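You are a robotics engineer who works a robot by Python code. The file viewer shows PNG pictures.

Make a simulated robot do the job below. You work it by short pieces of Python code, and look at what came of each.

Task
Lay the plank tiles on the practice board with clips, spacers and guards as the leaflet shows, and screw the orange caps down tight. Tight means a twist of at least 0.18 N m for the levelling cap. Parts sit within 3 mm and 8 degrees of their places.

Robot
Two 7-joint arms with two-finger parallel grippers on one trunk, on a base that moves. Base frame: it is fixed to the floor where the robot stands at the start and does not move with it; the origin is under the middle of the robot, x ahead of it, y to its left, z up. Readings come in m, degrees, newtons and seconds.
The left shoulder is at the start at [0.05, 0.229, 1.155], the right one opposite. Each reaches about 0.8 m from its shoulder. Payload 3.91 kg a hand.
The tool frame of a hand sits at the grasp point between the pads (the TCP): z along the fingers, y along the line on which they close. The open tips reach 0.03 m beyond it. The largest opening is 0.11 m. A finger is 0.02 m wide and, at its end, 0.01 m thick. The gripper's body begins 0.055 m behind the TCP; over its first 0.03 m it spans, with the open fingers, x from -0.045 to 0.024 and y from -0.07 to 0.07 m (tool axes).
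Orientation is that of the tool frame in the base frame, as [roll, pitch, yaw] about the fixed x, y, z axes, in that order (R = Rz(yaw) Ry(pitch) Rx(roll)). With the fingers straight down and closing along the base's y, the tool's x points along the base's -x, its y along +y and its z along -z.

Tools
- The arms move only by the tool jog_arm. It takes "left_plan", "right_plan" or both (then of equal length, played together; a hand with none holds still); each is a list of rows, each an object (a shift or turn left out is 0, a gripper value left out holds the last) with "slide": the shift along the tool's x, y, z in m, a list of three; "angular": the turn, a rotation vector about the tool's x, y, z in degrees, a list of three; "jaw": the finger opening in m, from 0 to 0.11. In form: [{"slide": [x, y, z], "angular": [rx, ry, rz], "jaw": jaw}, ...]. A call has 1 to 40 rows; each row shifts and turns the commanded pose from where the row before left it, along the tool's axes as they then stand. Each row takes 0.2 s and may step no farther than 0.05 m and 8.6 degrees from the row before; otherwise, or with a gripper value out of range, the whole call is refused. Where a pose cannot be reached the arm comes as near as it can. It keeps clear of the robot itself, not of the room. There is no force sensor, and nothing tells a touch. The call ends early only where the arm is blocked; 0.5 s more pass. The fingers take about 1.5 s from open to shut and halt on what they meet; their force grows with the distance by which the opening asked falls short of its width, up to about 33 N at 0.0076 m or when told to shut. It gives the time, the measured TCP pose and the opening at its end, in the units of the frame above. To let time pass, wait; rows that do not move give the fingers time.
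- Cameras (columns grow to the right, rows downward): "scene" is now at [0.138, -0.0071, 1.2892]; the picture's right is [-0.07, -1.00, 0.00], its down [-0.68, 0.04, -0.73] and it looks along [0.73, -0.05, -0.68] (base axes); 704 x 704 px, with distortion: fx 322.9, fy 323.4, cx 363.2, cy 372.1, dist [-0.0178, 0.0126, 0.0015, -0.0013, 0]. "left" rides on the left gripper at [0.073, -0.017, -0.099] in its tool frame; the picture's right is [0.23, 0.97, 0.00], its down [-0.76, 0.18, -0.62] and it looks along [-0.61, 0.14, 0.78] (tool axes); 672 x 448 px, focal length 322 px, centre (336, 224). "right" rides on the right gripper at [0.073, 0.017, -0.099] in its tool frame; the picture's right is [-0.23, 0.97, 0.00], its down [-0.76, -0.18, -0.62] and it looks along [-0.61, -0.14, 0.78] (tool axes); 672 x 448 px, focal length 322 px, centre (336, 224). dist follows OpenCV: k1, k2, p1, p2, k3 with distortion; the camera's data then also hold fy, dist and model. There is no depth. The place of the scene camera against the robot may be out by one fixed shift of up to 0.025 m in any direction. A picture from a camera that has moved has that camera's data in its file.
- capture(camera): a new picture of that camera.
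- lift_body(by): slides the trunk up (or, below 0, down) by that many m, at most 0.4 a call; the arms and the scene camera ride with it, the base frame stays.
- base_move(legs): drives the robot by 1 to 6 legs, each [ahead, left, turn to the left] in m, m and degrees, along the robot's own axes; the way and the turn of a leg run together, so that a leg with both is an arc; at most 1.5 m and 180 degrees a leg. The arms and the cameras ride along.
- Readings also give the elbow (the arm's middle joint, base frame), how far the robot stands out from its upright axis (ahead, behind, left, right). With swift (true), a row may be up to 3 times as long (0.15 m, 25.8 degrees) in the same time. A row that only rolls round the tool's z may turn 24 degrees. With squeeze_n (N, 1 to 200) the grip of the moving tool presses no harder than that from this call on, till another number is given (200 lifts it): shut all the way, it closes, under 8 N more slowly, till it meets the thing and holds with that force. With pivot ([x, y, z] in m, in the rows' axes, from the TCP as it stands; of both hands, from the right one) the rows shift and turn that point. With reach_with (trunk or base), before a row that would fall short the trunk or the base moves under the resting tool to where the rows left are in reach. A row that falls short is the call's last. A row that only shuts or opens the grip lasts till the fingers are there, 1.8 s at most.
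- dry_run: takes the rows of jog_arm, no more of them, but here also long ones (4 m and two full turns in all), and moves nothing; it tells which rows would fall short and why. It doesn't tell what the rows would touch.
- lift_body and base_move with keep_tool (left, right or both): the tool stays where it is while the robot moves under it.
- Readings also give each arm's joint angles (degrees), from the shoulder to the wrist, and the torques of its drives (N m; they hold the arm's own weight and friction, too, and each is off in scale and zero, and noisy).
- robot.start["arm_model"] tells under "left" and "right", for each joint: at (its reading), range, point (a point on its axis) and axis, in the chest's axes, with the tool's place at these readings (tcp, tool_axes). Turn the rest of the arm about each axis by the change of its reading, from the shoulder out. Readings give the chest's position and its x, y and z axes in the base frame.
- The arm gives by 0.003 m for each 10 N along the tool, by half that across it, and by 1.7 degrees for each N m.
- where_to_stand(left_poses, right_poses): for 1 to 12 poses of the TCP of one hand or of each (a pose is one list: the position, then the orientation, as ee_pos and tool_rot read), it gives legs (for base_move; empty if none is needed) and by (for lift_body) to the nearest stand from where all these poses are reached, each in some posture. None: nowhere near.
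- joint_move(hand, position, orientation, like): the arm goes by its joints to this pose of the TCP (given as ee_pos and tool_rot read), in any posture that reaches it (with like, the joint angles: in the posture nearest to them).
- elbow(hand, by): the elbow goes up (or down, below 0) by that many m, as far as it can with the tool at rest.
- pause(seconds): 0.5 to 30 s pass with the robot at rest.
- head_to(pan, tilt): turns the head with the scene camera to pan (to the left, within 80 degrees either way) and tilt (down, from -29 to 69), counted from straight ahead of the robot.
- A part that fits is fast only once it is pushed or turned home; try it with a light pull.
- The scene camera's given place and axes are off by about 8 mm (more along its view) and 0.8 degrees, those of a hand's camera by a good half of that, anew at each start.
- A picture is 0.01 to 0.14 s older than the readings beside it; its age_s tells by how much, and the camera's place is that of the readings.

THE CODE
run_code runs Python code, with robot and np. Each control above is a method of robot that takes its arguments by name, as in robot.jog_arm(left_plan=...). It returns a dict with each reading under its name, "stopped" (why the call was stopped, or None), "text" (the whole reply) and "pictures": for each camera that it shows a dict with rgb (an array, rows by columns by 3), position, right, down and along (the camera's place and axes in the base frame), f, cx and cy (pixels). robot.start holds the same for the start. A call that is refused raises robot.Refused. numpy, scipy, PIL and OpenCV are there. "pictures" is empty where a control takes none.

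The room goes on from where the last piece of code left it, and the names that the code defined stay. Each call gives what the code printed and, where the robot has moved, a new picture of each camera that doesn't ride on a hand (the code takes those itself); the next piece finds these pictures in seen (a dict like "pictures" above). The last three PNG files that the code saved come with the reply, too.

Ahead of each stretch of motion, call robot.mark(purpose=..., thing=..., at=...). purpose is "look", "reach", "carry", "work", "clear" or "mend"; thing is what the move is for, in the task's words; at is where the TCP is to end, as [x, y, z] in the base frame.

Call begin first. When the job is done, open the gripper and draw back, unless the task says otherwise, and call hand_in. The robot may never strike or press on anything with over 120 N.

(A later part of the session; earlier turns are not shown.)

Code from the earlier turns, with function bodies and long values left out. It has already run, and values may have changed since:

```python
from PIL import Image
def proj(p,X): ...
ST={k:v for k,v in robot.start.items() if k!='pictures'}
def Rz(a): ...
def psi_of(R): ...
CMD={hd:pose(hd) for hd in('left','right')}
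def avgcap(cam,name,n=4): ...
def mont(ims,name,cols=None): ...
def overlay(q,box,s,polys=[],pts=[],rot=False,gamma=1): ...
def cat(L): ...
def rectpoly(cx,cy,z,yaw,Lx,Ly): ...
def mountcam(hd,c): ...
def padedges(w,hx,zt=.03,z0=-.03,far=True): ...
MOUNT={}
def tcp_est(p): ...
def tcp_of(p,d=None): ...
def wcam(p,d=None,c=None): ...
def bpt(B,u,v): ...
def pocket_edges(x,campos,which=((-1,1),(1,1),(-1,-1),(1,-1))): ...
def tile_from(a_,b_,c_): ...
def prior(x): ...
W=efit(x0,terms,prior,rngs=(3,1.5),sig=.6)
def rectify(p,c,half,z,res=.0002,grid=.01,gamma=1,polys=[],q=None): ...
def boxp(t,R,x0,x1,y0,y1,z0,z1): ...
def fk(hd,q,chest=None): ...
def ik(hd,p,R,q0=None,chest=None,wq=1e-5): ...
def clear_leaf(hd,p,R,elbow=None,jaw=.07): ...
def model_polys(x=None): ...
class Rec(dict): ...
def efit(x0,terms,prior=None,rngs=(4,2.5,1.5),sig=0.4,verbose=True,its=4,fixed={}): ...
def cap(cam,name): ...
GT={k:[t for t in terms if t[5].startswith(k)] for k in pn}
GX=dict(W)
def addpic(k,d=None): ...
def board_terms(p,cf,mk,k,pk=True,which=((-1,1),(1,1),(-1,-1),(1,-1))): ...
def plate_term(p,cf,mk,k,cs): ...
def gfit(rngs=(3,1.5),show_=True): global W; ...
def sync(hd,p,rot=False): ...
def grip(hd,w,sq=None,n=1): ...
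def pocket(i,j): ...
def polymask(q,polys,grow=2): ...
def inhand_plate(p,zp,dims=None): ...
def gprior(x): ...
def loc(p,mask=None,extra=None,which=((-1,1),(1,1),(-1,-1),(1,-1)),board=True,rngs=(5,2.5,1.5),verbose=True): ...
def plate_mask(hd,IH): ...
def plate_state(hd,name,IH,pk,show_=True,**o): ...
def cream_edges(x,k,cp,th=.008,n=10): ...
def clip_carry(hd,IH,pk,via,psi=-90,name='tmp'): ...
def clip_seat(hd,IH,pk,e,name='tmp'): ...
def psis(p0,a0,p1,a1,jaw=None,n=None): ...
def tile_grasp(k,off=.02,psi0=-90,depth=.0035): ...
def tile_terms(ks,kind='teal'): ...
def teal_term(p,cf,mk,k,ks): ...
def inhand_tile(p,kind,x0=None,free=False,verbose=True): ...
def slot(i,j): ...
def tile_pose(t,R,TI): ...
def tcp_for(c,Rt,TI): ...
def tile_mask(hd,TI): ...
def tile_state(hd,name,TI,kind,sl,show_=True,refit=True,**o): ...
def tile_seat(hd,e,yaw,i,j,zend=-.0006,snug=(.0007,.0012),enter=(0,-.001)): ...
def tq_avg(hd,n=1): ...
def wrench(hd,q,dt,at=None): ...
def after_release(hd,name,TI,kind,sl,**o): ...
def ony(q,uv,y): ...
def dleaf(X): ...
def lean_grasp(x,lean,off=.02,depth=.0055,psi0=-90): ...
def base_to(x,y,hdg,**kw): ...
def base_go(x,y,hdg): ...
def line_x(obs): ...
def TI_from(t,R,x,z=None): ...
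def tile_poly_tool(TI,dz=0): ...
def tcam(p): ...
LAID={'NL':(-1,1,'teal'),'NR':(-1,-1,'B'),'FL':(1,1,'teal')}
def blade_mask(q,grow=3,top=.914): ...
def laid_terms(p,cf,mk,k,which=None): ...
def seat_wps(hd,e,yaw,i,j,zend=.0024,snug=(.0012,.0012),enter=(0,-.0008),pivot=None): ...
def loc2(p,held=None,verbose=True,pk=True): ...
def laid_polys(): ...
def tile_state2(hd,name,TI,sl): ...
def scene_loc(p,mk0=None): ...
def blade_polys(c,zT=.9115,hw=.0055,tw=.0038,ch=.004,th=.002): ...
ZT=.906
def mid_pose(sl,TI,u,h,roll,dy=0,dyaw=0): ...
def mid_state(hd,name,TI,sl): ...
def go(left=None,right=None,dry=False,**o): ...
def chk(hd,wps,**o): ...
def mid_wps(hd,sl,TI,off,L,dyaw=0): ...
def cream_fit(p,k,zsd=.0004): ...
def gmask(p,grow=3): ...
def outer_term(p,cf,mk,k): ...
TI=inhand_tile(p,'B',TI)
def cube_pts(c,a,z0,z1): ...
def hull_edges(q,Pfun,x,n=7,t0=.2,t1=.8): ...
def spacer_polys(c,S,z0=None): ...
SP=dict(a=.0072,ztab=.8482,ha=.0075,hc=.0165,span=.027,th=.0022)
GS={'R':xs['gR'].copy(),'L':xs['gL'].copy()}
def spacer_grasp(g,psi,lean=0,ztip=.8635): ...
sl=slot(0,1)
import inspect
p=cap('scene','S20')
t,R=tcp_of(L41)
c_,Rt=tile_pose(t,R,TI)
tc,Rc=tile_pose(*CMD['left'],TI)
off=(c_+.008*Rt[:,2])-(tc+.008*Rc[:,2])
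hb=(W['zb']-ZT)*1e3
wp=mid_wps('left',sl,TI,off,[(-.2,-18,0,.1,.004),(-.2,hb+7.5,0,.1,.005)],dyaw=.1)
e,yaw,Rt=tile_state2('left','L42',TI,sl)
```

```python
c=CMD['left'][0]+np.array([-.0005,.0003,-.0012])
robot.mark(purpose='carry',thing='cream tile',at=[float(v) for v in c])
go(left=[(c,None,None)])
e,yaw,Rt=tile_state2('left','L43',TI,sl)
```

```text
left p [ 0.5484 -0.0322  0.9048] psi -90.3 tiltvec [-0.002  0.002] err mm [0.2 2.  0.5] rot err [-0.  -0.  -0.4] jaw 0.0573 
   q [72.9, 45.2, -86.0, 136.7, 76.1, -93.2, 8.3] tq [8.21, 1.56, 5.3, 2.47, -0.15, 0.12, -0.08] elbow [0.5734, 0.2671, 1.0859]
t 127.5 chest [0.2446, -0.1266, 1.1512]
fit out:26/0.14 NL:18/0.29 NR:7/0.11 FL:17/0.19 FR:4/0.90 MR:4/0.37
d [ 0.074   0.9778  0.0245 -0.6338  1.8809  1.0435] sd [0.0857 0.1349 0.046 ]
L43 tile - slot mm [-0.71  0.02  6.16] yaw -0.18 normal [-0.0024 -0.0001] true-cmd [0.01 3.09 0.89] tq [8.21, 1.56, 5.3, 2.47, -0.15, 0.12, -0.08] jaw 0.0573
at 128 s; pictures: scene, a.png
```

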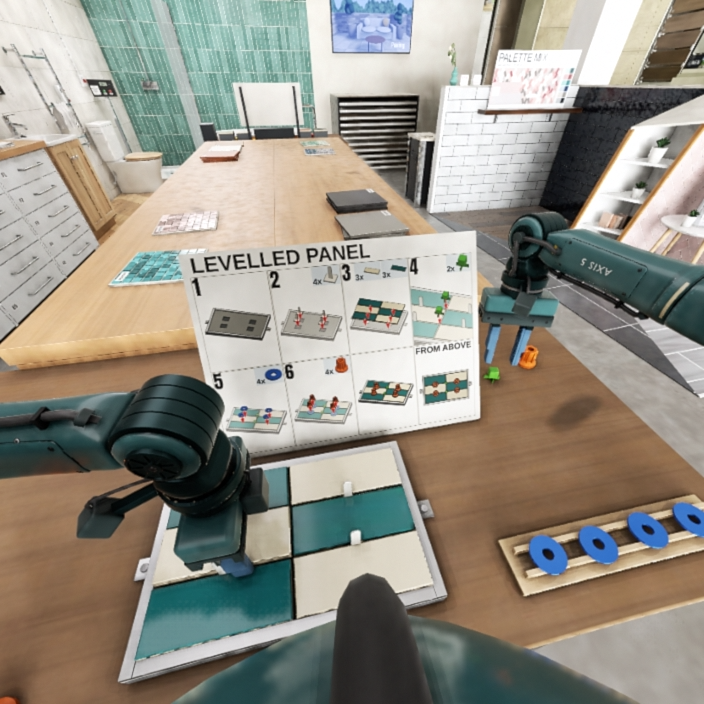

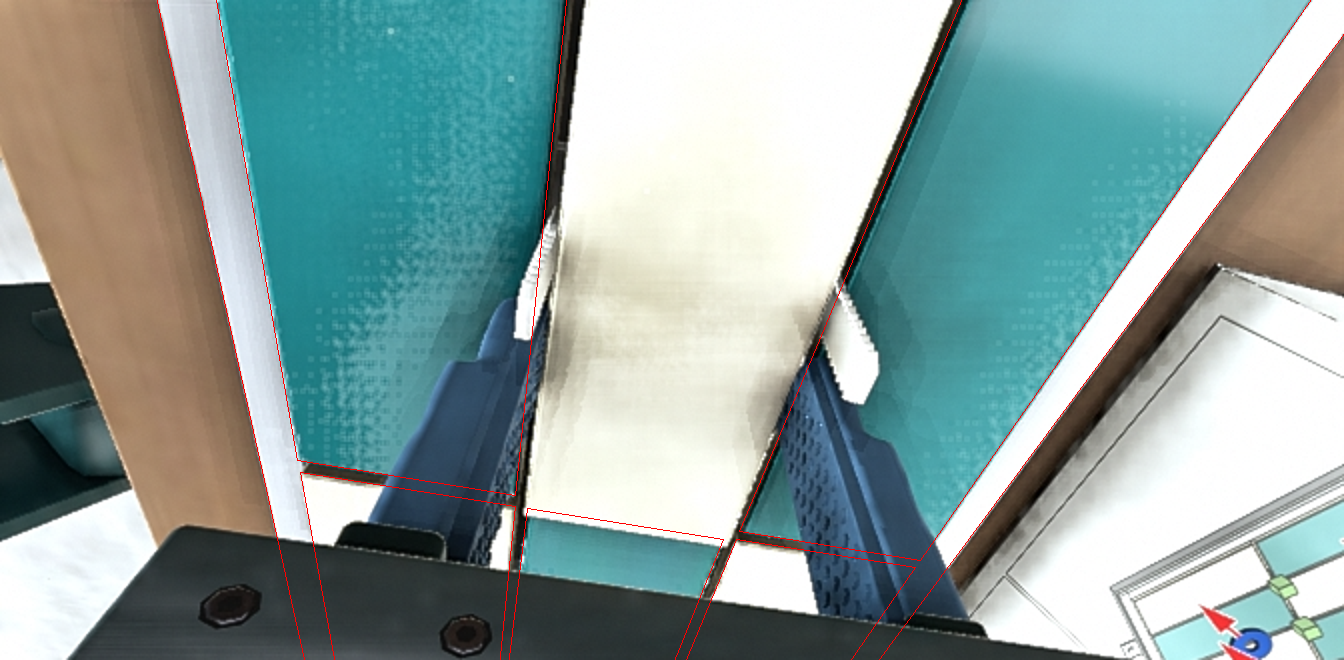

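```python
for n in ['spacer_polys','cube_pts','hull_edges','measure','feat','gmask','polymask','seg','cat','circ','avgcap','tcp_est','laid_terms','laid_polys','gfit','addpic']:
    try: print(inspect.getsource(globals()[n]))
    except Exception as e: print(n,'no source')
print(SP,GS)
p=cap('right','R38');q=wcam(p)
uv=proj(q,np.array([np.r_[GS['R'][:2],.86]]))[0];print(uv)
b=(int(uv[0])-70,int(uv[1])-60,int(uv[0])+70,int(uv[1])+60)
overlay(q,b,8,spacer_polys(GS['R'])).save('a.png')
```

```text
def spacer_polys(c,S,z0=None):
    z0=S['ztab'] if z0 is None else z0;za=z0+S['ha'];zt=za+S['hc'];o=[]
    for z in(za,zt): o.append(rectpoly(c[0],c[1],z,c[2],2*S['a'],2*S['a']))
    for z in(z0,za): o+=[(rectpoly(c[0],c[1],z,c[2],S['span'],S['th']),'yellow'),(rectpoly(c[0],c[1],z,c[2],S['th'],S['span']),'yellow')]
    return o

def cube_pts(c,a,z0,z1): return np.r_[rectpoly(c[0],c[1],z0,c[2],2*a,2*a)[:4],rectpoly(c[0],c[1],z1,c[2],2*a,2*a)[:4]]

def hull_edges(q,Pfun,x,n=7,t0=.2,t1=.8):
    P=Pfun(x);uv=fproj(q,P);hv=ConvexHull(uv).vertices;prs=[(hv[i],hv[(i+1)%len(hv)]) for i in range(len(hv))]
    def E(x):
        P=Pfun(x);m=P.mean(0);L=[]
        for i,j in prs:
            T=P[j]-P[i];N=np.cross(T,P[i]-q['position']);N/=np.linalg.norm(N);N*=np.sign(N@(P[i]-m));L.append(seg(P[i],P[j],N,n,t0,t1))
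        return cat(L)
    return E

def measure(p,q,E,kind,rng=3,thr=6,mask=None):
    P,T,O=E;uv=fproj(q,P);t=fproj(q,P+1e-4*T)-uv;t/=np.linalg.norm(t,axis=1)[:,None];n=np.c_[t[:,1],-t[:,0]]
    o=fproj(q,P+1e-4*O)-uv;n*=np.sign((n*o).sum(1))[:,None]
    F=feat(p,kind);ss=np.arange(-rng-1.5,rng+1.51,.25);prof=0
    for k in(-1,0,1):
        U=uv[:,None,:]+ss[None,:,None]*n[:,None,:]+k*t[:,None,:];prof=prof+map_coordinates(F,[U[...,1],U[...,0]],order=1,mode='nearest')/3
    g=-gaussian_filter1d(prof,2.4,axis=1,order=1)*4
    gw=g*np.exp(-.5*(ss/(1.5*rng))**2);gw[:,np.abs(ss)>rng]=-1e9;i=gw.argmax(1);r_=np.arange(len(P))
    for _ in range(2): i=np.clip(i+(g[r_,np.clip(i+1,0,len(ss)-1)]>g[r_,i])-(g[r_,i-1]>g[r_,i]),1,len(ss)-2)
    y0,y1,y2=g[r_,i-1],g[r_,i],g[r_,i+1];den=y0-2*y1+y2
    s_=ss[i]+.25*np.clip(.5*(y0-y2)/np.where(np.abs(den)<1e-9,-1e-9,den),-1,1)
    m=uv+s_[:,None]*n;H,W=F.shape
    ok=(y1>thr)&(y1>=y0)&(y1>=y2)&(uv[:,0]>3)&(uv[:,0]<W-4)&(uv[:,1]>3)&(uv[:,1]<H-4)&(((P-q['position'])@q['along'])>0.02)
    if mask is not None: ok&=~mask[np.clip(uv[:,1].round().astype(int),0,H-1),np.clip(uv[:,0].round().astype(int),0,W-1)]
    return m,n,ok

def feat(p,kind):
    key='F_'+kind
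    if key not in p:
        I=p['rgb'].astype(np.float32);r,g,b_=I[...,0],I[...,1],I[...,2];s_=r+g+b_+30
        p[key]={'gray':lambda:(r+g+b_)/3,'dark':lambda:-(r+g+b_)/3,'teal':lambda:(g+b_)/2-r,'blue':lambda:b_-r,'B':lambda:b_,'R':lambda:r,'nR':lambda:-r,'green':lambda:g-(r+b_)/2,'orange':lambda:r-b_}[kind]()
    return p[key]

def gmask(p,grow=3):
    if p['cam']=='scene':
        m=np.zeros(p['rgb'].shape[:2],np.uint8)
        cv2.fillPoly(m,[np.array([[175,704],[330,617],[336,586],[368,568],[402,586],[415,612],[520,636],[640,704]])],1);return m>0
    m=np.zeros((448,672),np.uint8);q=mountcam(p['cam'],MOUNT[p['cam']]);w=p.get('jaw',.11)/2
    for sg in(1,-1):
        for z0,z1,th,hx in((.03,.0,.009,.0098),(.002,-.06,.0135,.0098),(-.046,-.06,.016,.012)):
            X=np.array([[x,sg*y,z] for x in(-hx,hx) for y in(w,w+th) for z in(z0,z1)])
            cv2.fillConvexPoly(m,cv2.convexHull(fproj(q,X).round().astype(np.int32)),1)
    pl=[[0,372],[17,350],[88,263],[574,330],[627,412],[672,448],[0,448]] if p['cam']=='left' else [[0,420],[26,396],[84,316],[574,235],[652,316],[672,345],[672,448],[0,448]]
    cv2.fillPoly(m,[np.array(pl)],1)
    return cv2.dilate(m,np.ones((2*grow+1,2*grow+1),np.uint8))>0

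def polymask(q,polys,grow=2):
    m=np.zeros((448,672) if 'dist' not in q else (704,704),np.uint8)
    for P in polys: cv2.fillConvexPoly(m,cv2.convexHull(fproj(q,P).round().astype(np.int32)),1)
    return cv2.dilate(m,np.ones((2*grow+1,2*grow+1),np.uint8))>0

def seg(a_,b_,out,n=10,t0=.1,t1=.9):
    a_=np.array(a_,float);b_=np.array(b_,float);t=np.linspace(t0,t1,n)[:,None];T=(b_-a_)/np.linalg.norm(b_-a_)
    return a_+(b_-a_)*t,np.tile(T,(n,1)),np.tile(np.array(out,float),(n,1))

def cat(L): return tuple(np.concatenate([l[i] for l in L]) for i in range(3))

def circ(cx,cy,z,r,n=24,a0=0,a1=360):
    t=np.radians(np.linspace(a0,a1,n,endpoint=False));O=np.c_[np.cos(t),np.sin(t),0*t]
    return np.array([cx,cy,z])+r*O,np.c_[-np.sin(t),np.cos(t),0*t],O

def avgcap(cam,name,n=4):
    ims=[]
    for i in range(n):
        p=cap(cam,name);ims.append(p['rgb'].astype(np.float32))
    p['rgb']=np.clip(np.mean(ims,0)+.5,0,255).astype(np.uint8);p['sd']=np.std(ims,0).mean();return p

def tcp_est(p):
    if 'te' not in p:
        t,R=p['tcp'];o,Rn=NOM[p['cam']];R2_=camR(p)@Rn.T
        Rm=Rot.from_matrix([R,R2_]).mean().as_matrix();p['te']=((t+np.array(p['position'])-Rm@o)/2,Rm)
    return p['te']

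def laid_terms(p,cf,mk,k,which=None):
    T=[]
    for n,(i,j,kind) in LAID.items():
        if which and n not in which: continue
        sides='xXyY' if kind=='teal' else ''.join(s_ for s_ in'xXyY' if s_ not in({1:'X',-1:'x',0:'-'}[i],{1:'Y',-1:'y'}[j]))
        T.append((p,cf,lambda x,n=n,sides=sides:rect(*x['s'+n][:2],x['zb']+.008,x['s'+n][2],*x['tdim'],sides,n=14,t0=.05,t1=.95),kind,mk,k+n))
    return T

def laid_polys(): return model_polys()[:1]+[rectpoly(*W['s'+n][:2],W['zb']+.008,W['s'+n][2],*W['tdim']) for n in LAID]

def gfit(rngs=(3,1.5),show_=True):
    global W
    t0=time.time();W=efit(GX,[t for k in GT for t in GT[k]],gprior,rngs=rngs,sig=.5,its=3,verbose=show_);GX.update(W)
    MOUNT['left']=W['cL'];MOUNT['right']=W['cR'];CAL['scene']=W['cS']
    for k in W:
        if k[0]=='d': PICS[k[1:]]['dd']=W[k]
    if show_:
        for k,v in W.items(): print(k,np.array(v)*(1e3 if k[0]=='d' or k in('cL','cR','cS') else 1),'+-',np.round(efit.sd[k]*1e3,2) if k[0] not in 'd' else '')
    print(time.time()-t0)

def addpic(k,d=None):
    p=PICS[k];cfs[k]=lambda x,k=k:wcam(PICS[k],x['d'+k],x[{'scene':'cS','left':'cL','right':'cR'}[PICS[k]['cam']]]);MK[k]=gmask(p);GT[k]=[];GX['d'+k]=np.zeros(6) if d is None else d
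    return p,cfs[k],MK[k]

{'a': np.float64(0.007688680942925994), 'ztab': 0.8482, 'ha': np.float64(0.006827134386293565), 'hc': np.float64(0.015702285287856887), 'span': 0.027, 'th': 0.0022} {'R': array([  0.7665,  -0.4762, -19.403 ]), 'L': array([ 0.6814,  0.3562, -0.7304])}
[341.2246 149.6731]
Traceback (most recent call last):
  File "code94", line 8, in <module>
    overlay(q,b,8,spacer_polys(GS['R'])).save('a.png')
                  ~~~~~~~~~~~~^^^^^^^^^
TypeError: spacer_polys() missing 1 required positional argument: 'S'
at 128 s; pictures: none, as the robot has not moved
```

```python
im1=overlay(q,b,7,spacer_polys(GS['R'],SP));im0=overlay(q,b,7,[])
o=Image.new('RGB',(im1.width*2,im1.height));o.paste(im0,(0,0));o.paste(im1,(im1.width,0));o.save('a.png')
Image.fromarray(R38['rgb']).resize((1344,896),Image.BICUBIC).save('b.png')
print(tcp_of(R38)[0],CMD['right'][0],R38['fk'][0])
```

```text
[ 0.7693 -0.482   0.9244] [ 0.7703 -0.4816  0.9251] [ 0.7693 -0.4824  0.9243]
at 128 s; pictures: a.png, b.png
```

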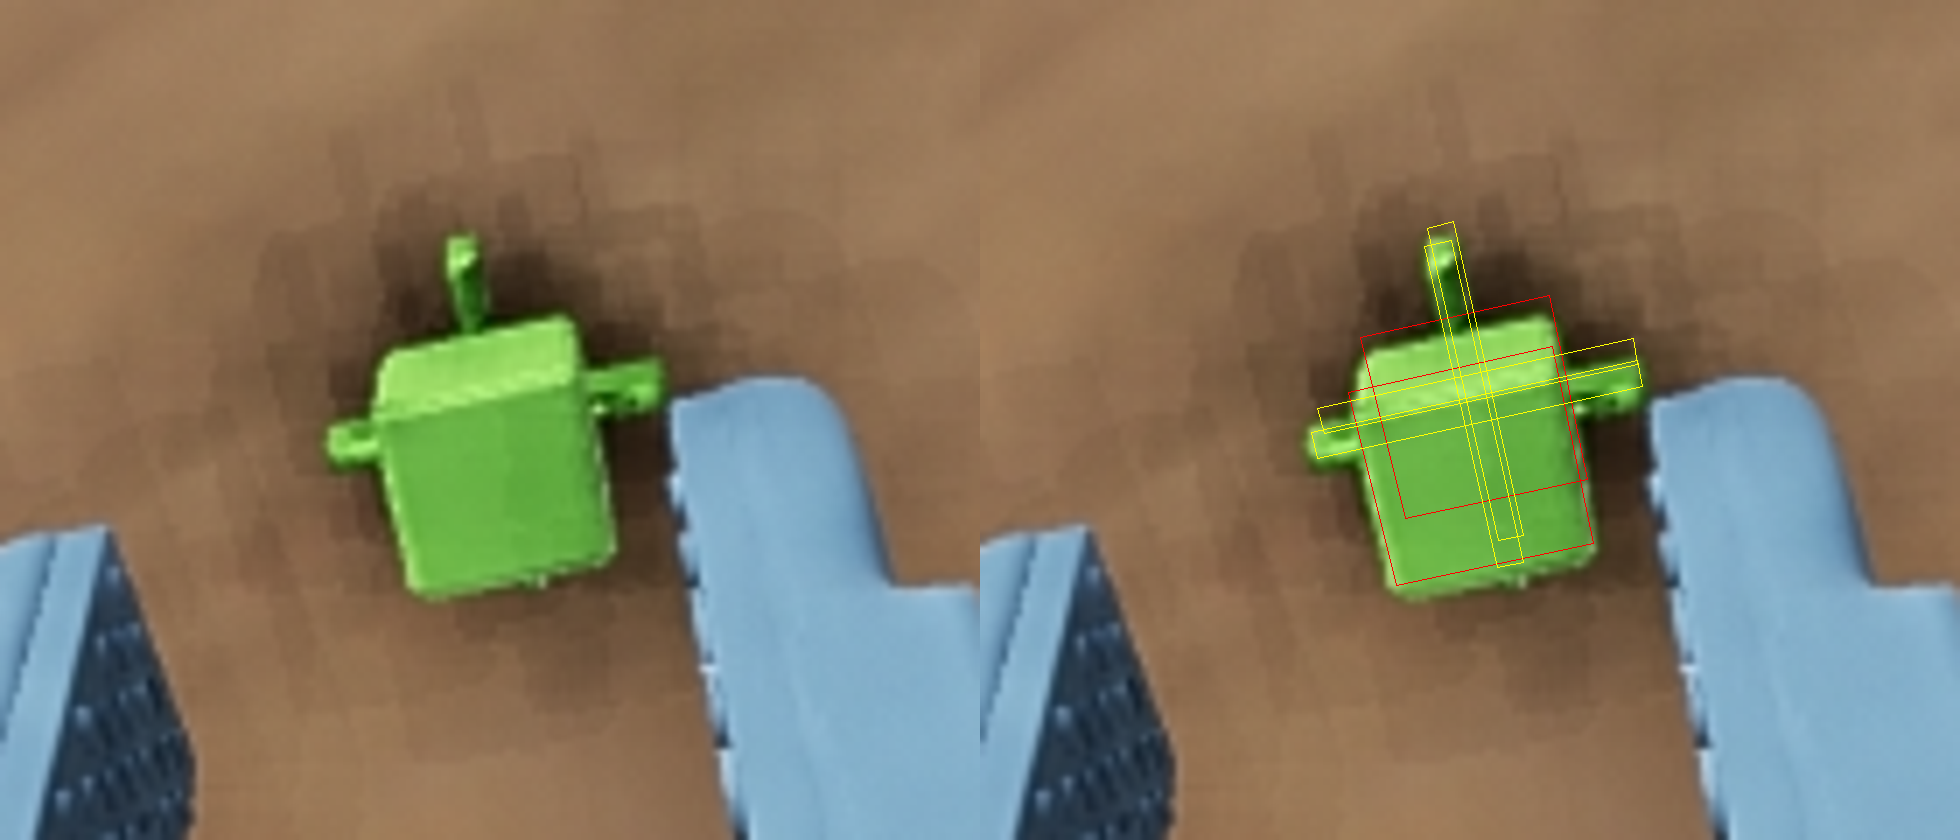

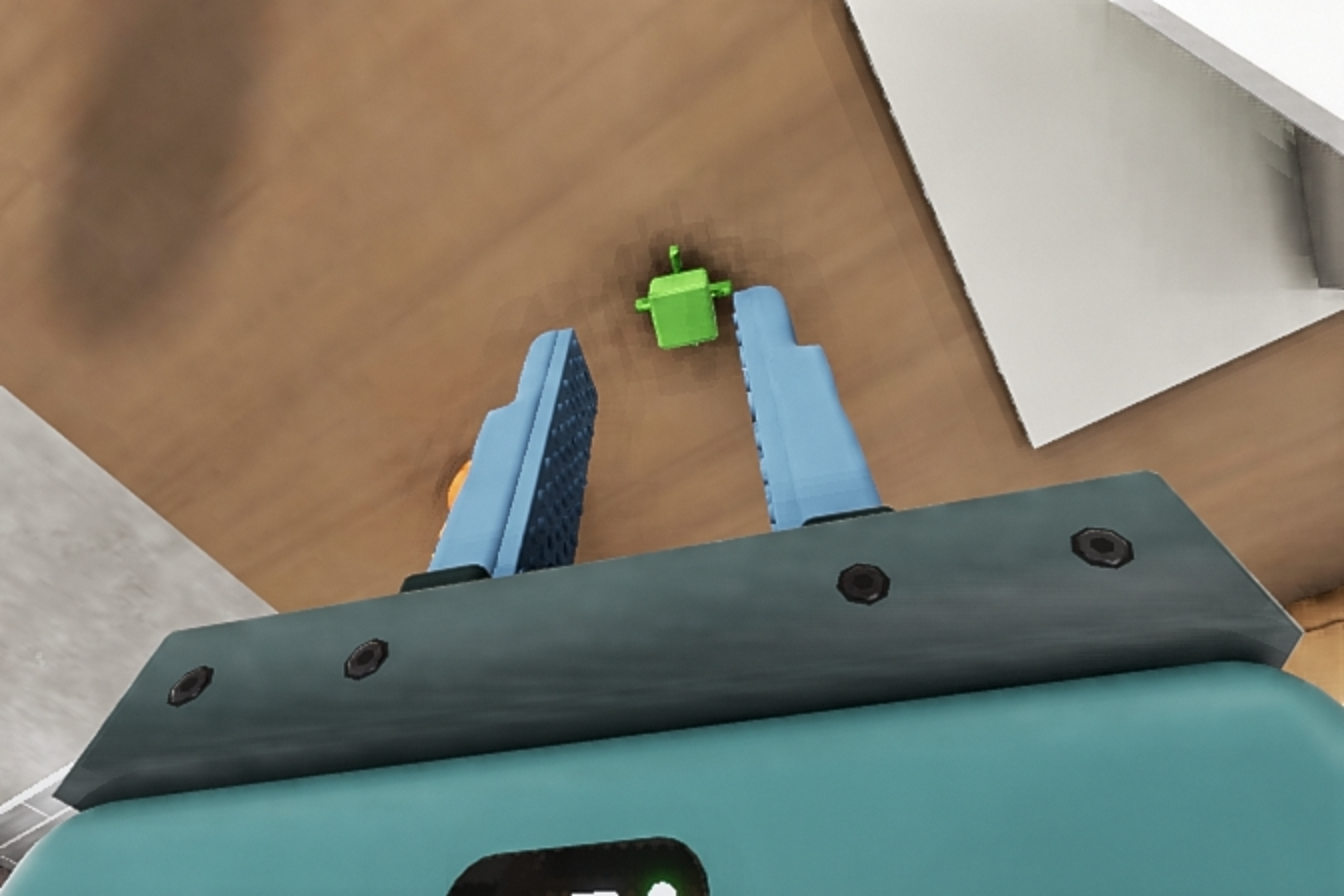

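```python
def fit_spacer(p,g,z0=None):
    q=wcam(p);za=(SP['ztab'] if z0 is None else z0)+SP['ha'];Pf=lambda x:cube_pts(x['g'],SP['a'],za,za+SP['hc']);x={'g':np.array(g,float)}
    for rn in((5,3),(2,1.5)):
        mk=gmask(p,1)
        x=efit(x,[(p,lambda x:q,hull_edges(q,Pf,x,n=9,t0=.15,t1=.85),'green',mk,'cube')],rngs=rn)
    print(x['g'],(x['g']-g)*[1e3,1e3,1],efit.sd['g']*[1e3,1e3,1])
    uv=proj(q,np.array([np.r_[x['g'][:2],za]]))[0];b=(int(uv[0])-60,int(uv[1])-50,int(uv[0])+60,int(uv[1])+50)
    overlay(q,b,7,spacer_polys(x['g'],SP,z0)).save('a.png');return x['g']
g=fit_spacer(R38,GS['R'])
```

```text
fit cube:52/0.34
fit cube:52/0.31
[  0.7676  -0.4769 -19.2963] [ 1.1175 -0.6659  0.1068] [0.0511 0.0532 0.473 ]
at 128 s; pictures: a.png
```

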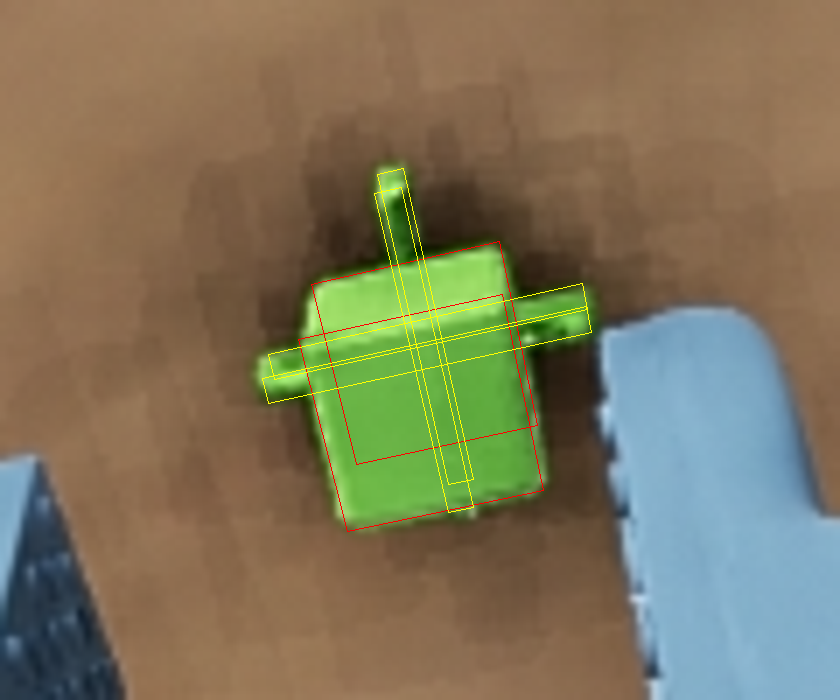

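```python
GS['R']=g;sync('right',R38)
gpR,gRR=spacer_grasp(GS['R'],GS['R'][2],9)
c=CMD['left'][0]+np.array([.0002,.0001,-.0006])
robot.mark(purpose='clear',thing='cream tile',at=[float(v) for v in c])
go(left=[(c,None,None)],quiet=True)
grip('left',.066)
gpL,gRL=spacer_grasp(GS['L'],GS['L'][2]-90,0)
wl=[(c+[0,0,.058],None,None,.02),(np.r_[.585,.12,.985],None,.035),(gpL+[0,-.03,.07],gRL,None),(gpL+[0,0,.032],gRL,None,.025)]
wr=[(gpR,gRR,None,.012)]
print(chk('left',wl,blend=.012),chk('right',wr))
cap('left','L44');overlay(wcam(L44),(0,0,672,330),2,laid_polys()).save('a.png')
```

```text
sync right [-0.99 -0.4  -0.69] [-0.02  0.16 -0.1 ]
left jaw 0.0663 t 128.6
left 16 rows; leaflet clearance 0.085, ik err 0.0000, joint margin 4 q end [ 73.  90. -79.  94.  90. -83. -79.]
right 4 rows; leaflet clearance 0.016, ik err 0.0000, joint margin 18 q end [  78.   33.  -81.   56.  -95.   94. -145.]
0.085 0.016
at 129 s; pictures: scene, a.png
```

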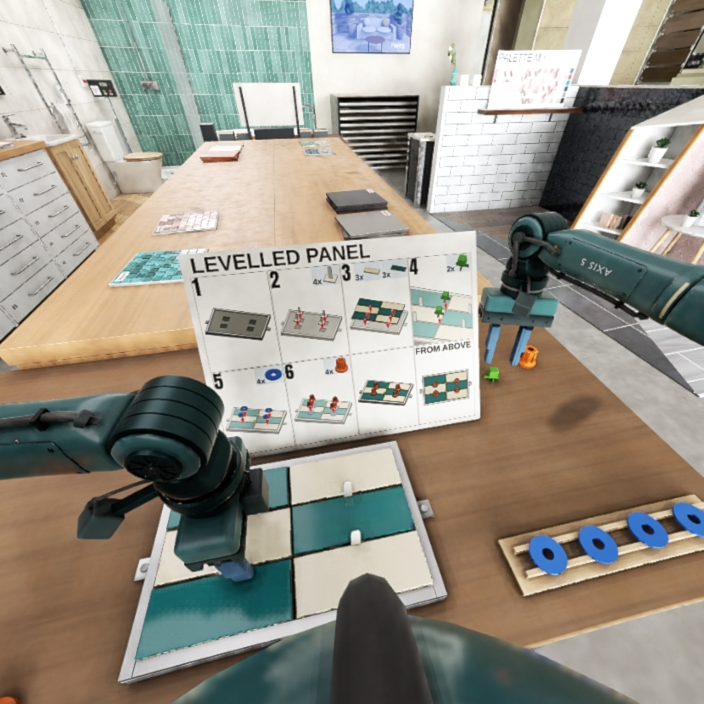

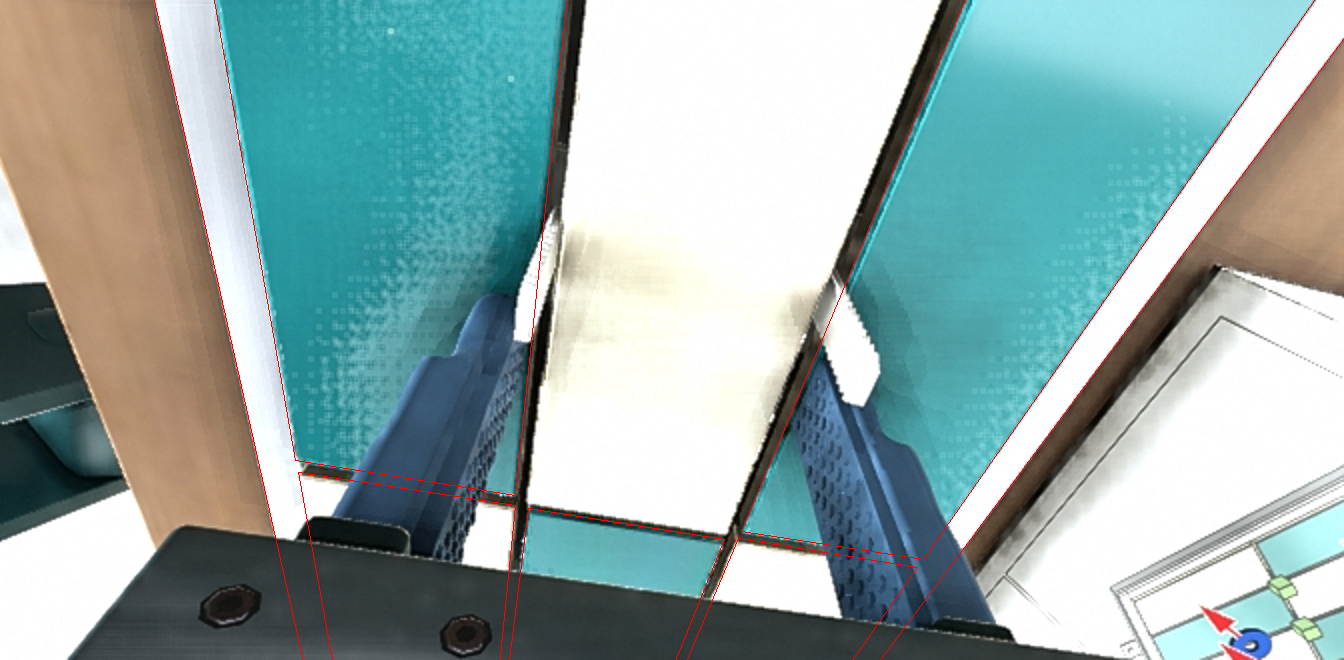

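```python
robot.mark(purpose='reach',thing='green spacers',at=[float(v) for v in wl[-1][0]])
go(left=wl,right=wr,blend=.012)
cap('right','R39');cap('left','L45')
gl=fit_spacer(L45,GS['L']);Image.open('a.png').save('c.png')
gr=fit_spacer(R39,GS['R'])
t,R=tcp_of(R39);print('spacer in right tool frame',R.T@(np.r_[gr[:2],.8632]-t))
mont([Image.open('c.png'),Image.open('a.png')]).save('a.png') if 0 else None
o=Image.new('RGB',(1344,448));o.paste(Image.fromarray(L45['rgb']),(0,0));o.paste(Image.fromarray(R39['rgb']),(672,0));o.save('b.png')
```

```text
left p [0.6829 0.3581 0.9257] psi -91.2 tiltvec [-0.007  0.   ] err mm [1.5 1.9 0.2] rot err [ 0.   0.4 -0.5] jaw 0.0355 
   q [68.7, 89.7, -74.8, 93.1, 89.6, -84.3, -79.9] tq [4.93, 5.29, 6.47, 1.01, -0.24, 0.17, -0.07] elbow [0.3909, 0.3939, 1.149]
right p [ 0.7715 -0.4787  0.8925] psi -19.5 tiltvec [-0.151  0.053] err mm [ 0.1 -0.5 -0.6] rot err [ 0.1  0.2 -0.2] jaw 0.0354 
   q [78.5, 32.8, -80.9, 56.1, -94.5, 94.5, -145.4] tq [22.42, 0.76, 5.44, 0.96, 0.09, 0.16, 0.0] elbow [0.5052, -0.547, 1.1017]
t 132.3 chest [0.2446, -0.1266, 1.151]
fit cube:52/0.58
fit cube:51/0.57
[0.6804 0.3562 0.1753] [-1.0536  0.0113  0.9057] [0.0441 0.073  0.4482]
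fit cube:54/0.40
fit cube:54/0.39
[  0.7672  -0.4769 -21.106 ] [-0.4055  0.0177 -1.8097] [0.0438 0.0452 0.4297]
spacer in right tool frame [ 0.     -0.0004  0.0296]
at 132 s; pictures: scene, c.png, a.png, b.png
```

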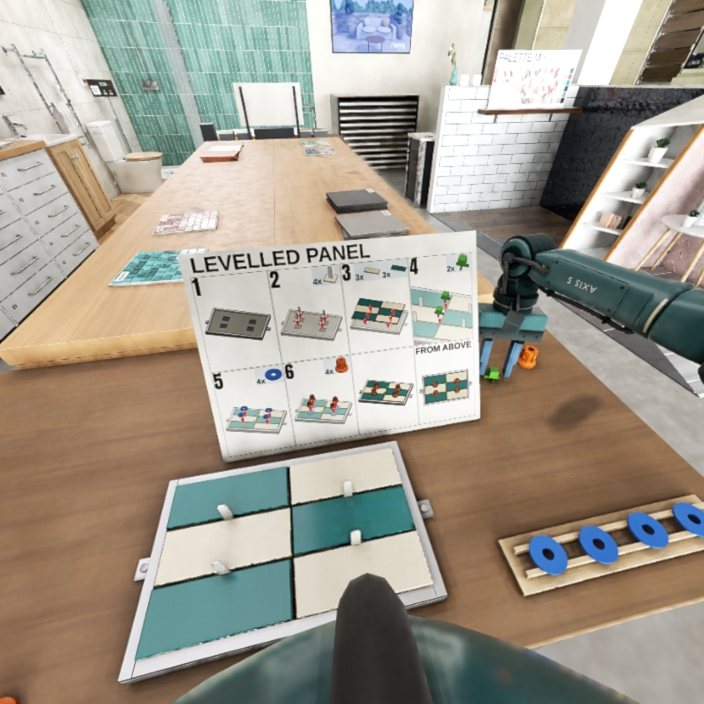

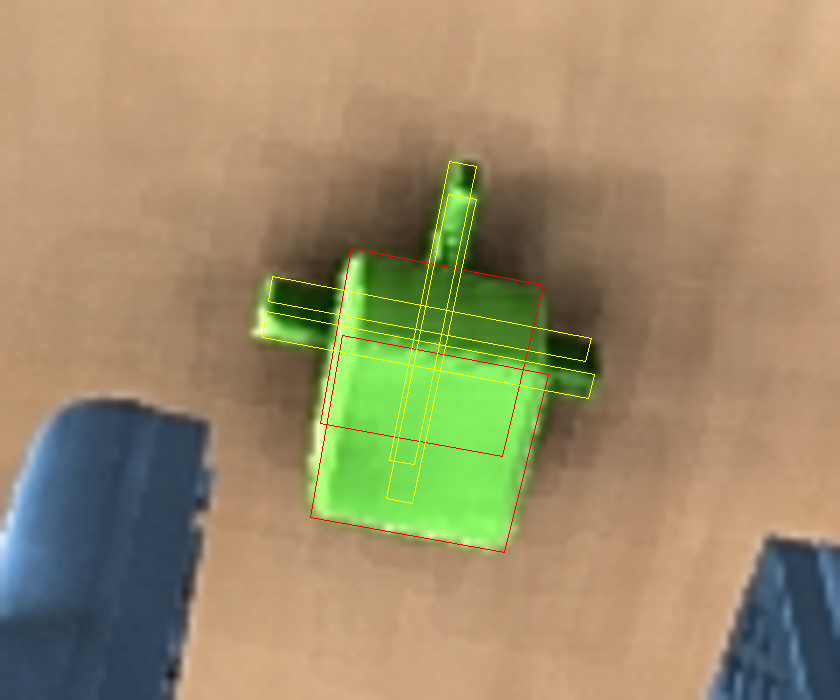

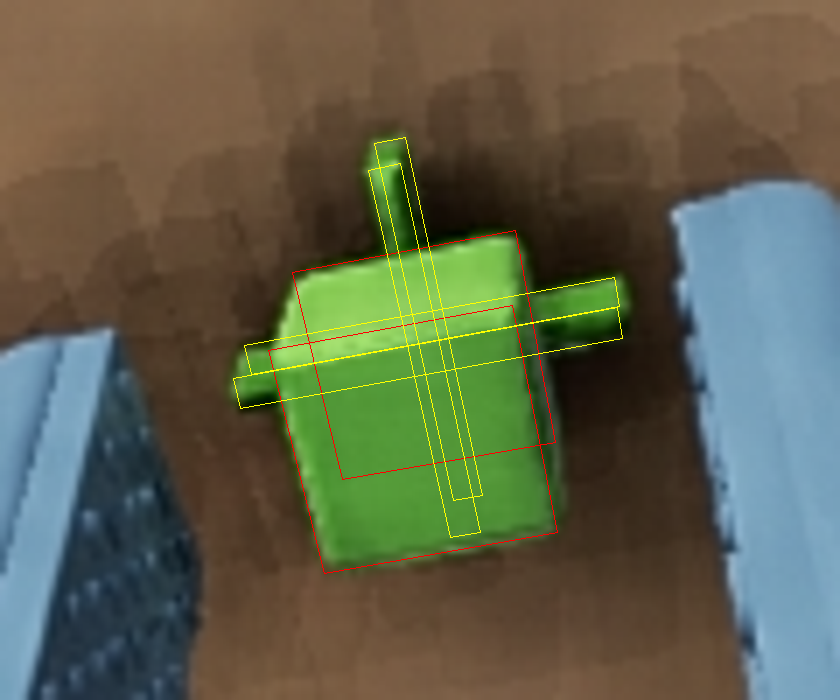

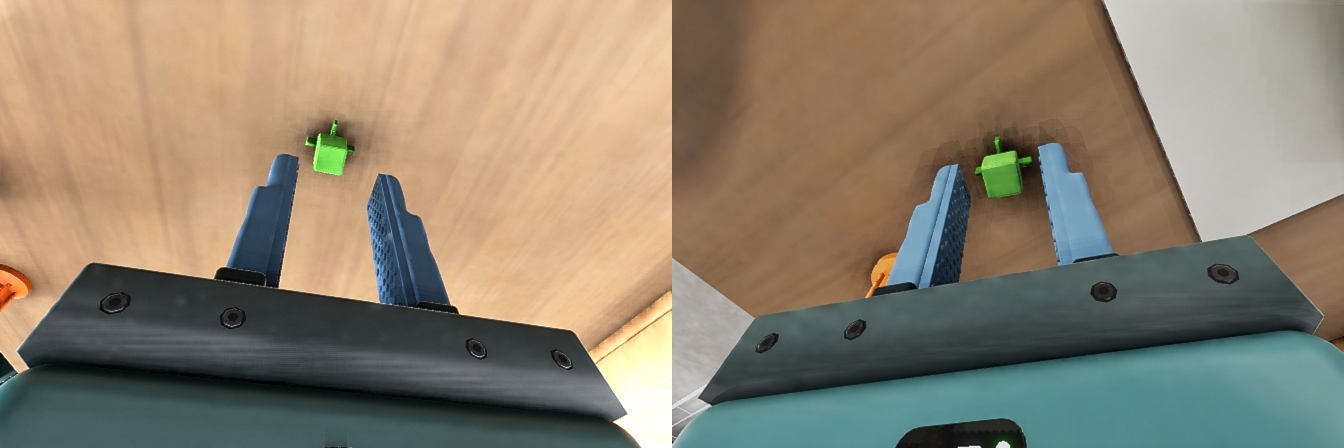

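```python
GS['L']=gl;sync('left',L45,rot=True)
gpL,gRL=spacer_grasp(GS['L'],GS['L'][2]-90,0)
robot.mark(purpose='reach',thing='green spacers',at=[float(v) for v in gpL])
go(left=[(gpL,gRL,None,.012)],right=[(CMD['right'][0],None,0.0)],kw={'squeeze_n':200})
cap('right','R40');cap('left','L46')
gl=fit_spacer(L46,GS['L'])
t,R=tcp_of(L46);print('spacer in left tool frame',R.T@(np.r_[gl[:2],.8632]-t))
o=Image.new('RGB',(1344,448));o.paste(Image.fromarray(L46['rgb']),(0,0));o.paste(Image.fromarray(R40['rgb']),(672,0));o.save('b.png')
```

```text
sync left [1.5  2.13 0.2 ] [-0.    0.38 -0.46]
left p [0.6812 0.3555 0.8934] psi -89.8 tiltvec [0.005 0.   ] err mm [ 0.8 -0.7 -0.1] rot err [ 0.  -0.3  0. ] jaw 0.0355 
   q [65.3, 89.3, -77.1, 93.5, 88.9, -78.0, -77.7] tq [4.58, 5.12, 6.4, 0.41, -0.2, 0.2, -0.12] elbow [0.3901, 0.3942, 1.1435]
right p [ 0.7714 -0.4787  0.8925] psi -19.2 tiltvec [-0.15  0.05] err mm [-0.  -0.5 -0.6] rot err [-0.1  0.1  0.1] jaw 0.0151 
   q [78.5, 32.7, -80.9, 56.1, -94.5, 94.5, -145.7] tq [22.32, 1.67, 5.43, 1.09, 0.1, 0.14, -0.01] elbow [0.5052, -0.547, 1.1017]
t 133.5 chest [0.2445, -0.1267, 1.151]
fit cube:51/0.40
fit cube:51/0.39
[0.6809 0.3573 1.3226] [0.5557 1.0974 1.1473] [0.0379 0.0706 0.4054]
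spacer in left tool frame [ 0.0017 -0.0007  0.03  ]
at 134 s; pictures: scene, a.png, b.png
```

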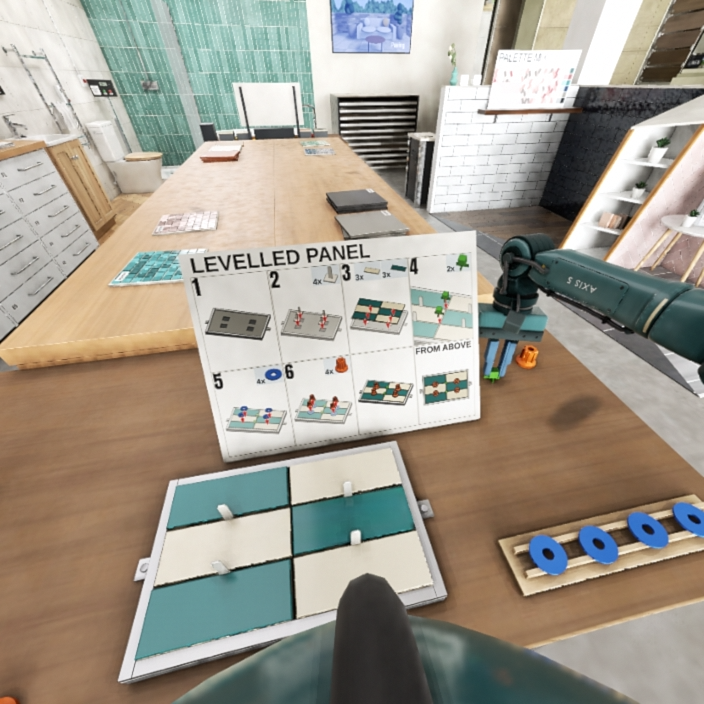

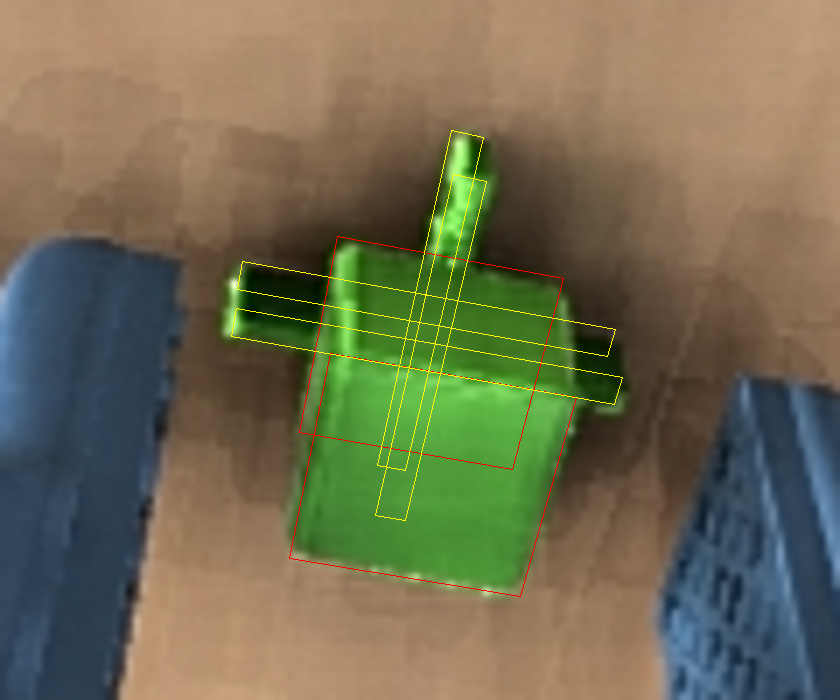

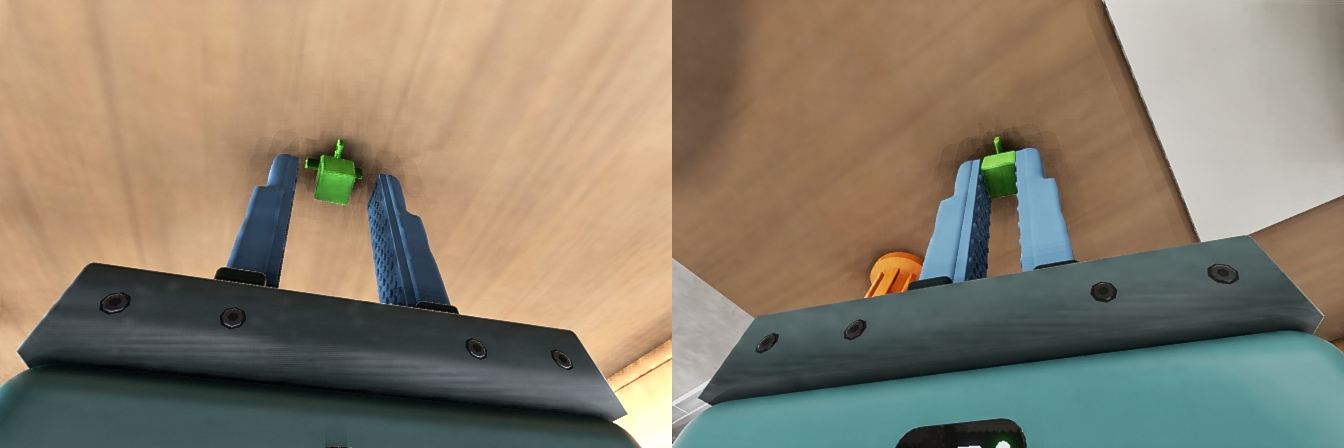

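```python
t,R=tcp_of(R40);ps=psi_of(R)
RsR=R.T@Rz(ps);pR=R.T@(np.r_[gr[:2],SP['ztab']]-t);pR[1]=0;print(pR,ps)
SI={'right':(pR,RsR)}
def cross(i): return np.array([pocket(i,1)[0]/2+pocket(i,-1)[0]/2,pocket(i,1)[1]/2+pocket(i,-1)[1]/2])
print(cross(-1),cross(1))
def tcp_sp(hd,c,psi,Rw=np.eye(3)):
    p,Rs=SI[hd];R=Rw@Rz(psi)@Rs.T;return np.array(c)-R@p,R
ZTT=W['zb']+.008
hv,Rh=tcp_sp('right',np.r_[cross(-1),ZTT+.009],W['B'][2]);print(hv)
c=CMD['right'][0]
wr=[(c+[-.004,-.004,.03],None,None,.018),(np.r_[.63,-.47,.965],None,None),(np.r_[.56,-.30,.975],Rh,None),(hv+[0,-.03,.05],Rh,None),(hv+[0,0,.025],Rh,None,.025),(hv,Rh,None,.015)]
cl=chk('right',wr);assert cl>.012
robot.mark(purpose='carry',thing='green spacer',at=[float(v) for v in hv])
go(right=wr,left=[(CMD['left'][0],None,0.0)])
avgcap('right','R41');avgcap('left','L47')
Image.fromarray(R41['rgb']).resize((1344,896),Image.BICUBIC).save('b.png')
```

```text
[-0.0034  0.      0.0434] -19.188733724290298
[ 0.5184 -0.0857] [ 0.5791 -0.0858]
[ 0.5219 -0.0856  0.9242]
right 19 rows; leaflet clearance 0.015, ik err 0.0000, joint margin 14 q end [ 79.   0. -88. 105. -91.  94. -83.]
left p [0.6814 0.3555 0.8937] psi -89.7 tiltvec [0.005 0.   ] err mm [ 1.  -0.7  0.2] rot err [ 0.  -0.3  0.1] jaw 0.0148 
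   q [65.2, 89.3, -77.2, 93.4, 88.9, -77.9, -77.6] tq [5.02, 5.95, 6.28, 0.64, -0.17, 0.11, -0.12] elbow [0.3928, 0.3982, 1.1471]
right p [ 0.5212 -0.086   0.9254] psi 0.1 tiltvec [-0.162 -0.   ] err mm [-0.7 -0.4  1.2] rot err [0.1 0.2 0.2] jaw 0.0151 
   q [78.9, 0.5, -88.3, 105.2, -91.0, 93.3, -83.1] tq [15.25, -0.91, 6.39, 0.84, 0.11, -0.06, -0.06] elbow [0.5643, -0.3822, 1.0913]
t 137.6 chest [0.2445, -0.1263, 1.1523]
at 138 s; pictures: scene, b.png
```

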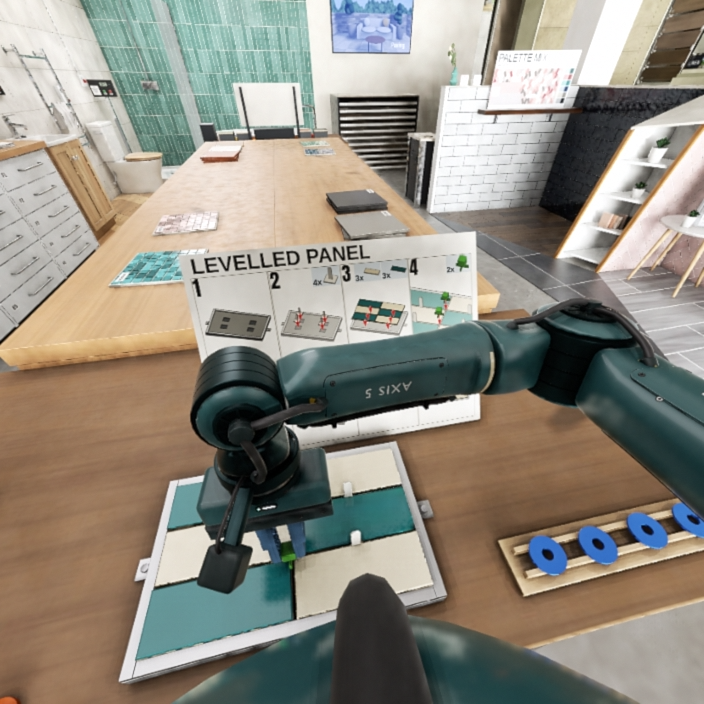

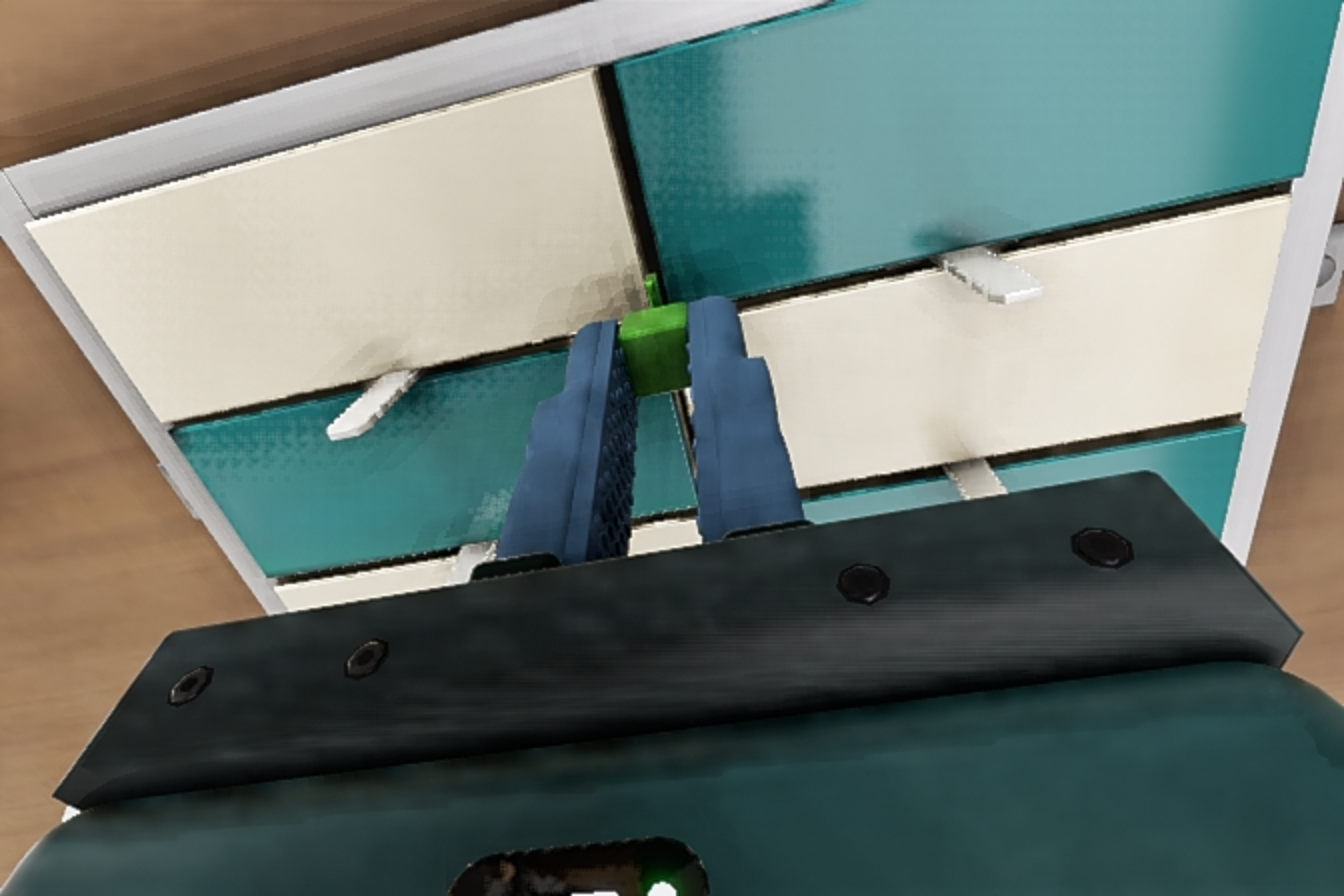

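```python
LAID['ML']=(0,1,'B');W['sML']=np.r_[sl+[-.0005,.0001],-.15];GX['sML']=W['sML'].copy();GX.setdefault('sMR',W['sMR'].copy())
print(list(GT))
def sp_pts(hd,g=0.002):
    p,Rs=SI[hd];P=np.r_[cube_pts([0,0,0],SP['a']+g,SP['ha'],SP['ha']+SP['hc']),rectpoly(0,0,0,0,.027+g,.0022+g),rectpoly(0,0,0,0,.0022+g,.027+g)];return p+P@Rs.T
def sp_mask(hd): return polymask(mountcam(hd,MOUNT[hd]),[sp_pts(hd)],2)
t,R=loc2(R41,sp_mask('right'),pk=False)
p=R41;q=wcam(p);mk=gmask(p)|blade_mask(q,4)|sp_mask('right')
cf=lambda x:wcam(p,x['d'])
names=['NL','NR','ML','MR']
x0={'d':p['dd'].copy(),**{'s'+n:W['s'+n].copy() for n in names}}
pr=lambda x:np.r_[x['d']/np.array([.001]*3+[.0015]*3),np.concatenate([(x['s'+n]-W['s'+n])/(np.array([.0002,.0002,.1]) if n[0]=='N' else np.array([.001,.001,.4])) for n in names])]
x=efit(x0,[outer_term(p,cf,mk,'')]+laid_terms(p,cf,mk,''),pr,rngs=(3,2,1.5),fixed=W)
for n in names: print(n,(x['s'+n]-W['s'+n])*[1e3,1e3,1],efit.sd['s'+n]*[1e3,1e3,1])
q=wcam(p,x['d'])
overlay(q,(160,20,500,290),5,[rectpoly(*x['s'+n][:2],ZTT,x['s'+n][2],*W['tdim']) for n in LAID]).save('a.png')
```

```text
['L0', 'L1', 'L2', 'R0', 'R1', 'R2', 'S0', 'S1', 'S2', 'L3', 'fing', 'L4a', 'L5', 'L14', 'L18', 'R3', 'L16', 'R4', 'L22', 'R7', 'R9', 'R17', 'S5', 'S6', 'R21', 'L34', 'L28', 'R15', 'S10', 'R26', 'R27']
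fit out:62/0.24 NL:34/0.60 NR:20/0.97 FL:19/0.56 FR:7/0.54 MR:34/0.42 ML:21/0.85
d [-0.0738 -0.4682 -0.0032 -1.9457  0.0481 -0.0422] sd [0.0491 0.0642 0.0367]
fit out:61/0.18 NL:33/0.26 NR:21/0.20 FL:19/0.80 FR:8/0.30 MR:34/0.27 ML:21/0.68
NL [0.0505 0.396  0.124 ] [0.0782 0.0855 0.0562]
NR [ 0.2444 -0.4662  0.1071] [0.084  0.1017 0.073 ]
ML [-0.3391 -0.0004  0.2424] [0.0921 1.     0.0907]
MR [ 0.1291 -0.0967 -0.1268] [0.0843 0.0967 0.0897]
at 138 s; pictures: a.png
```

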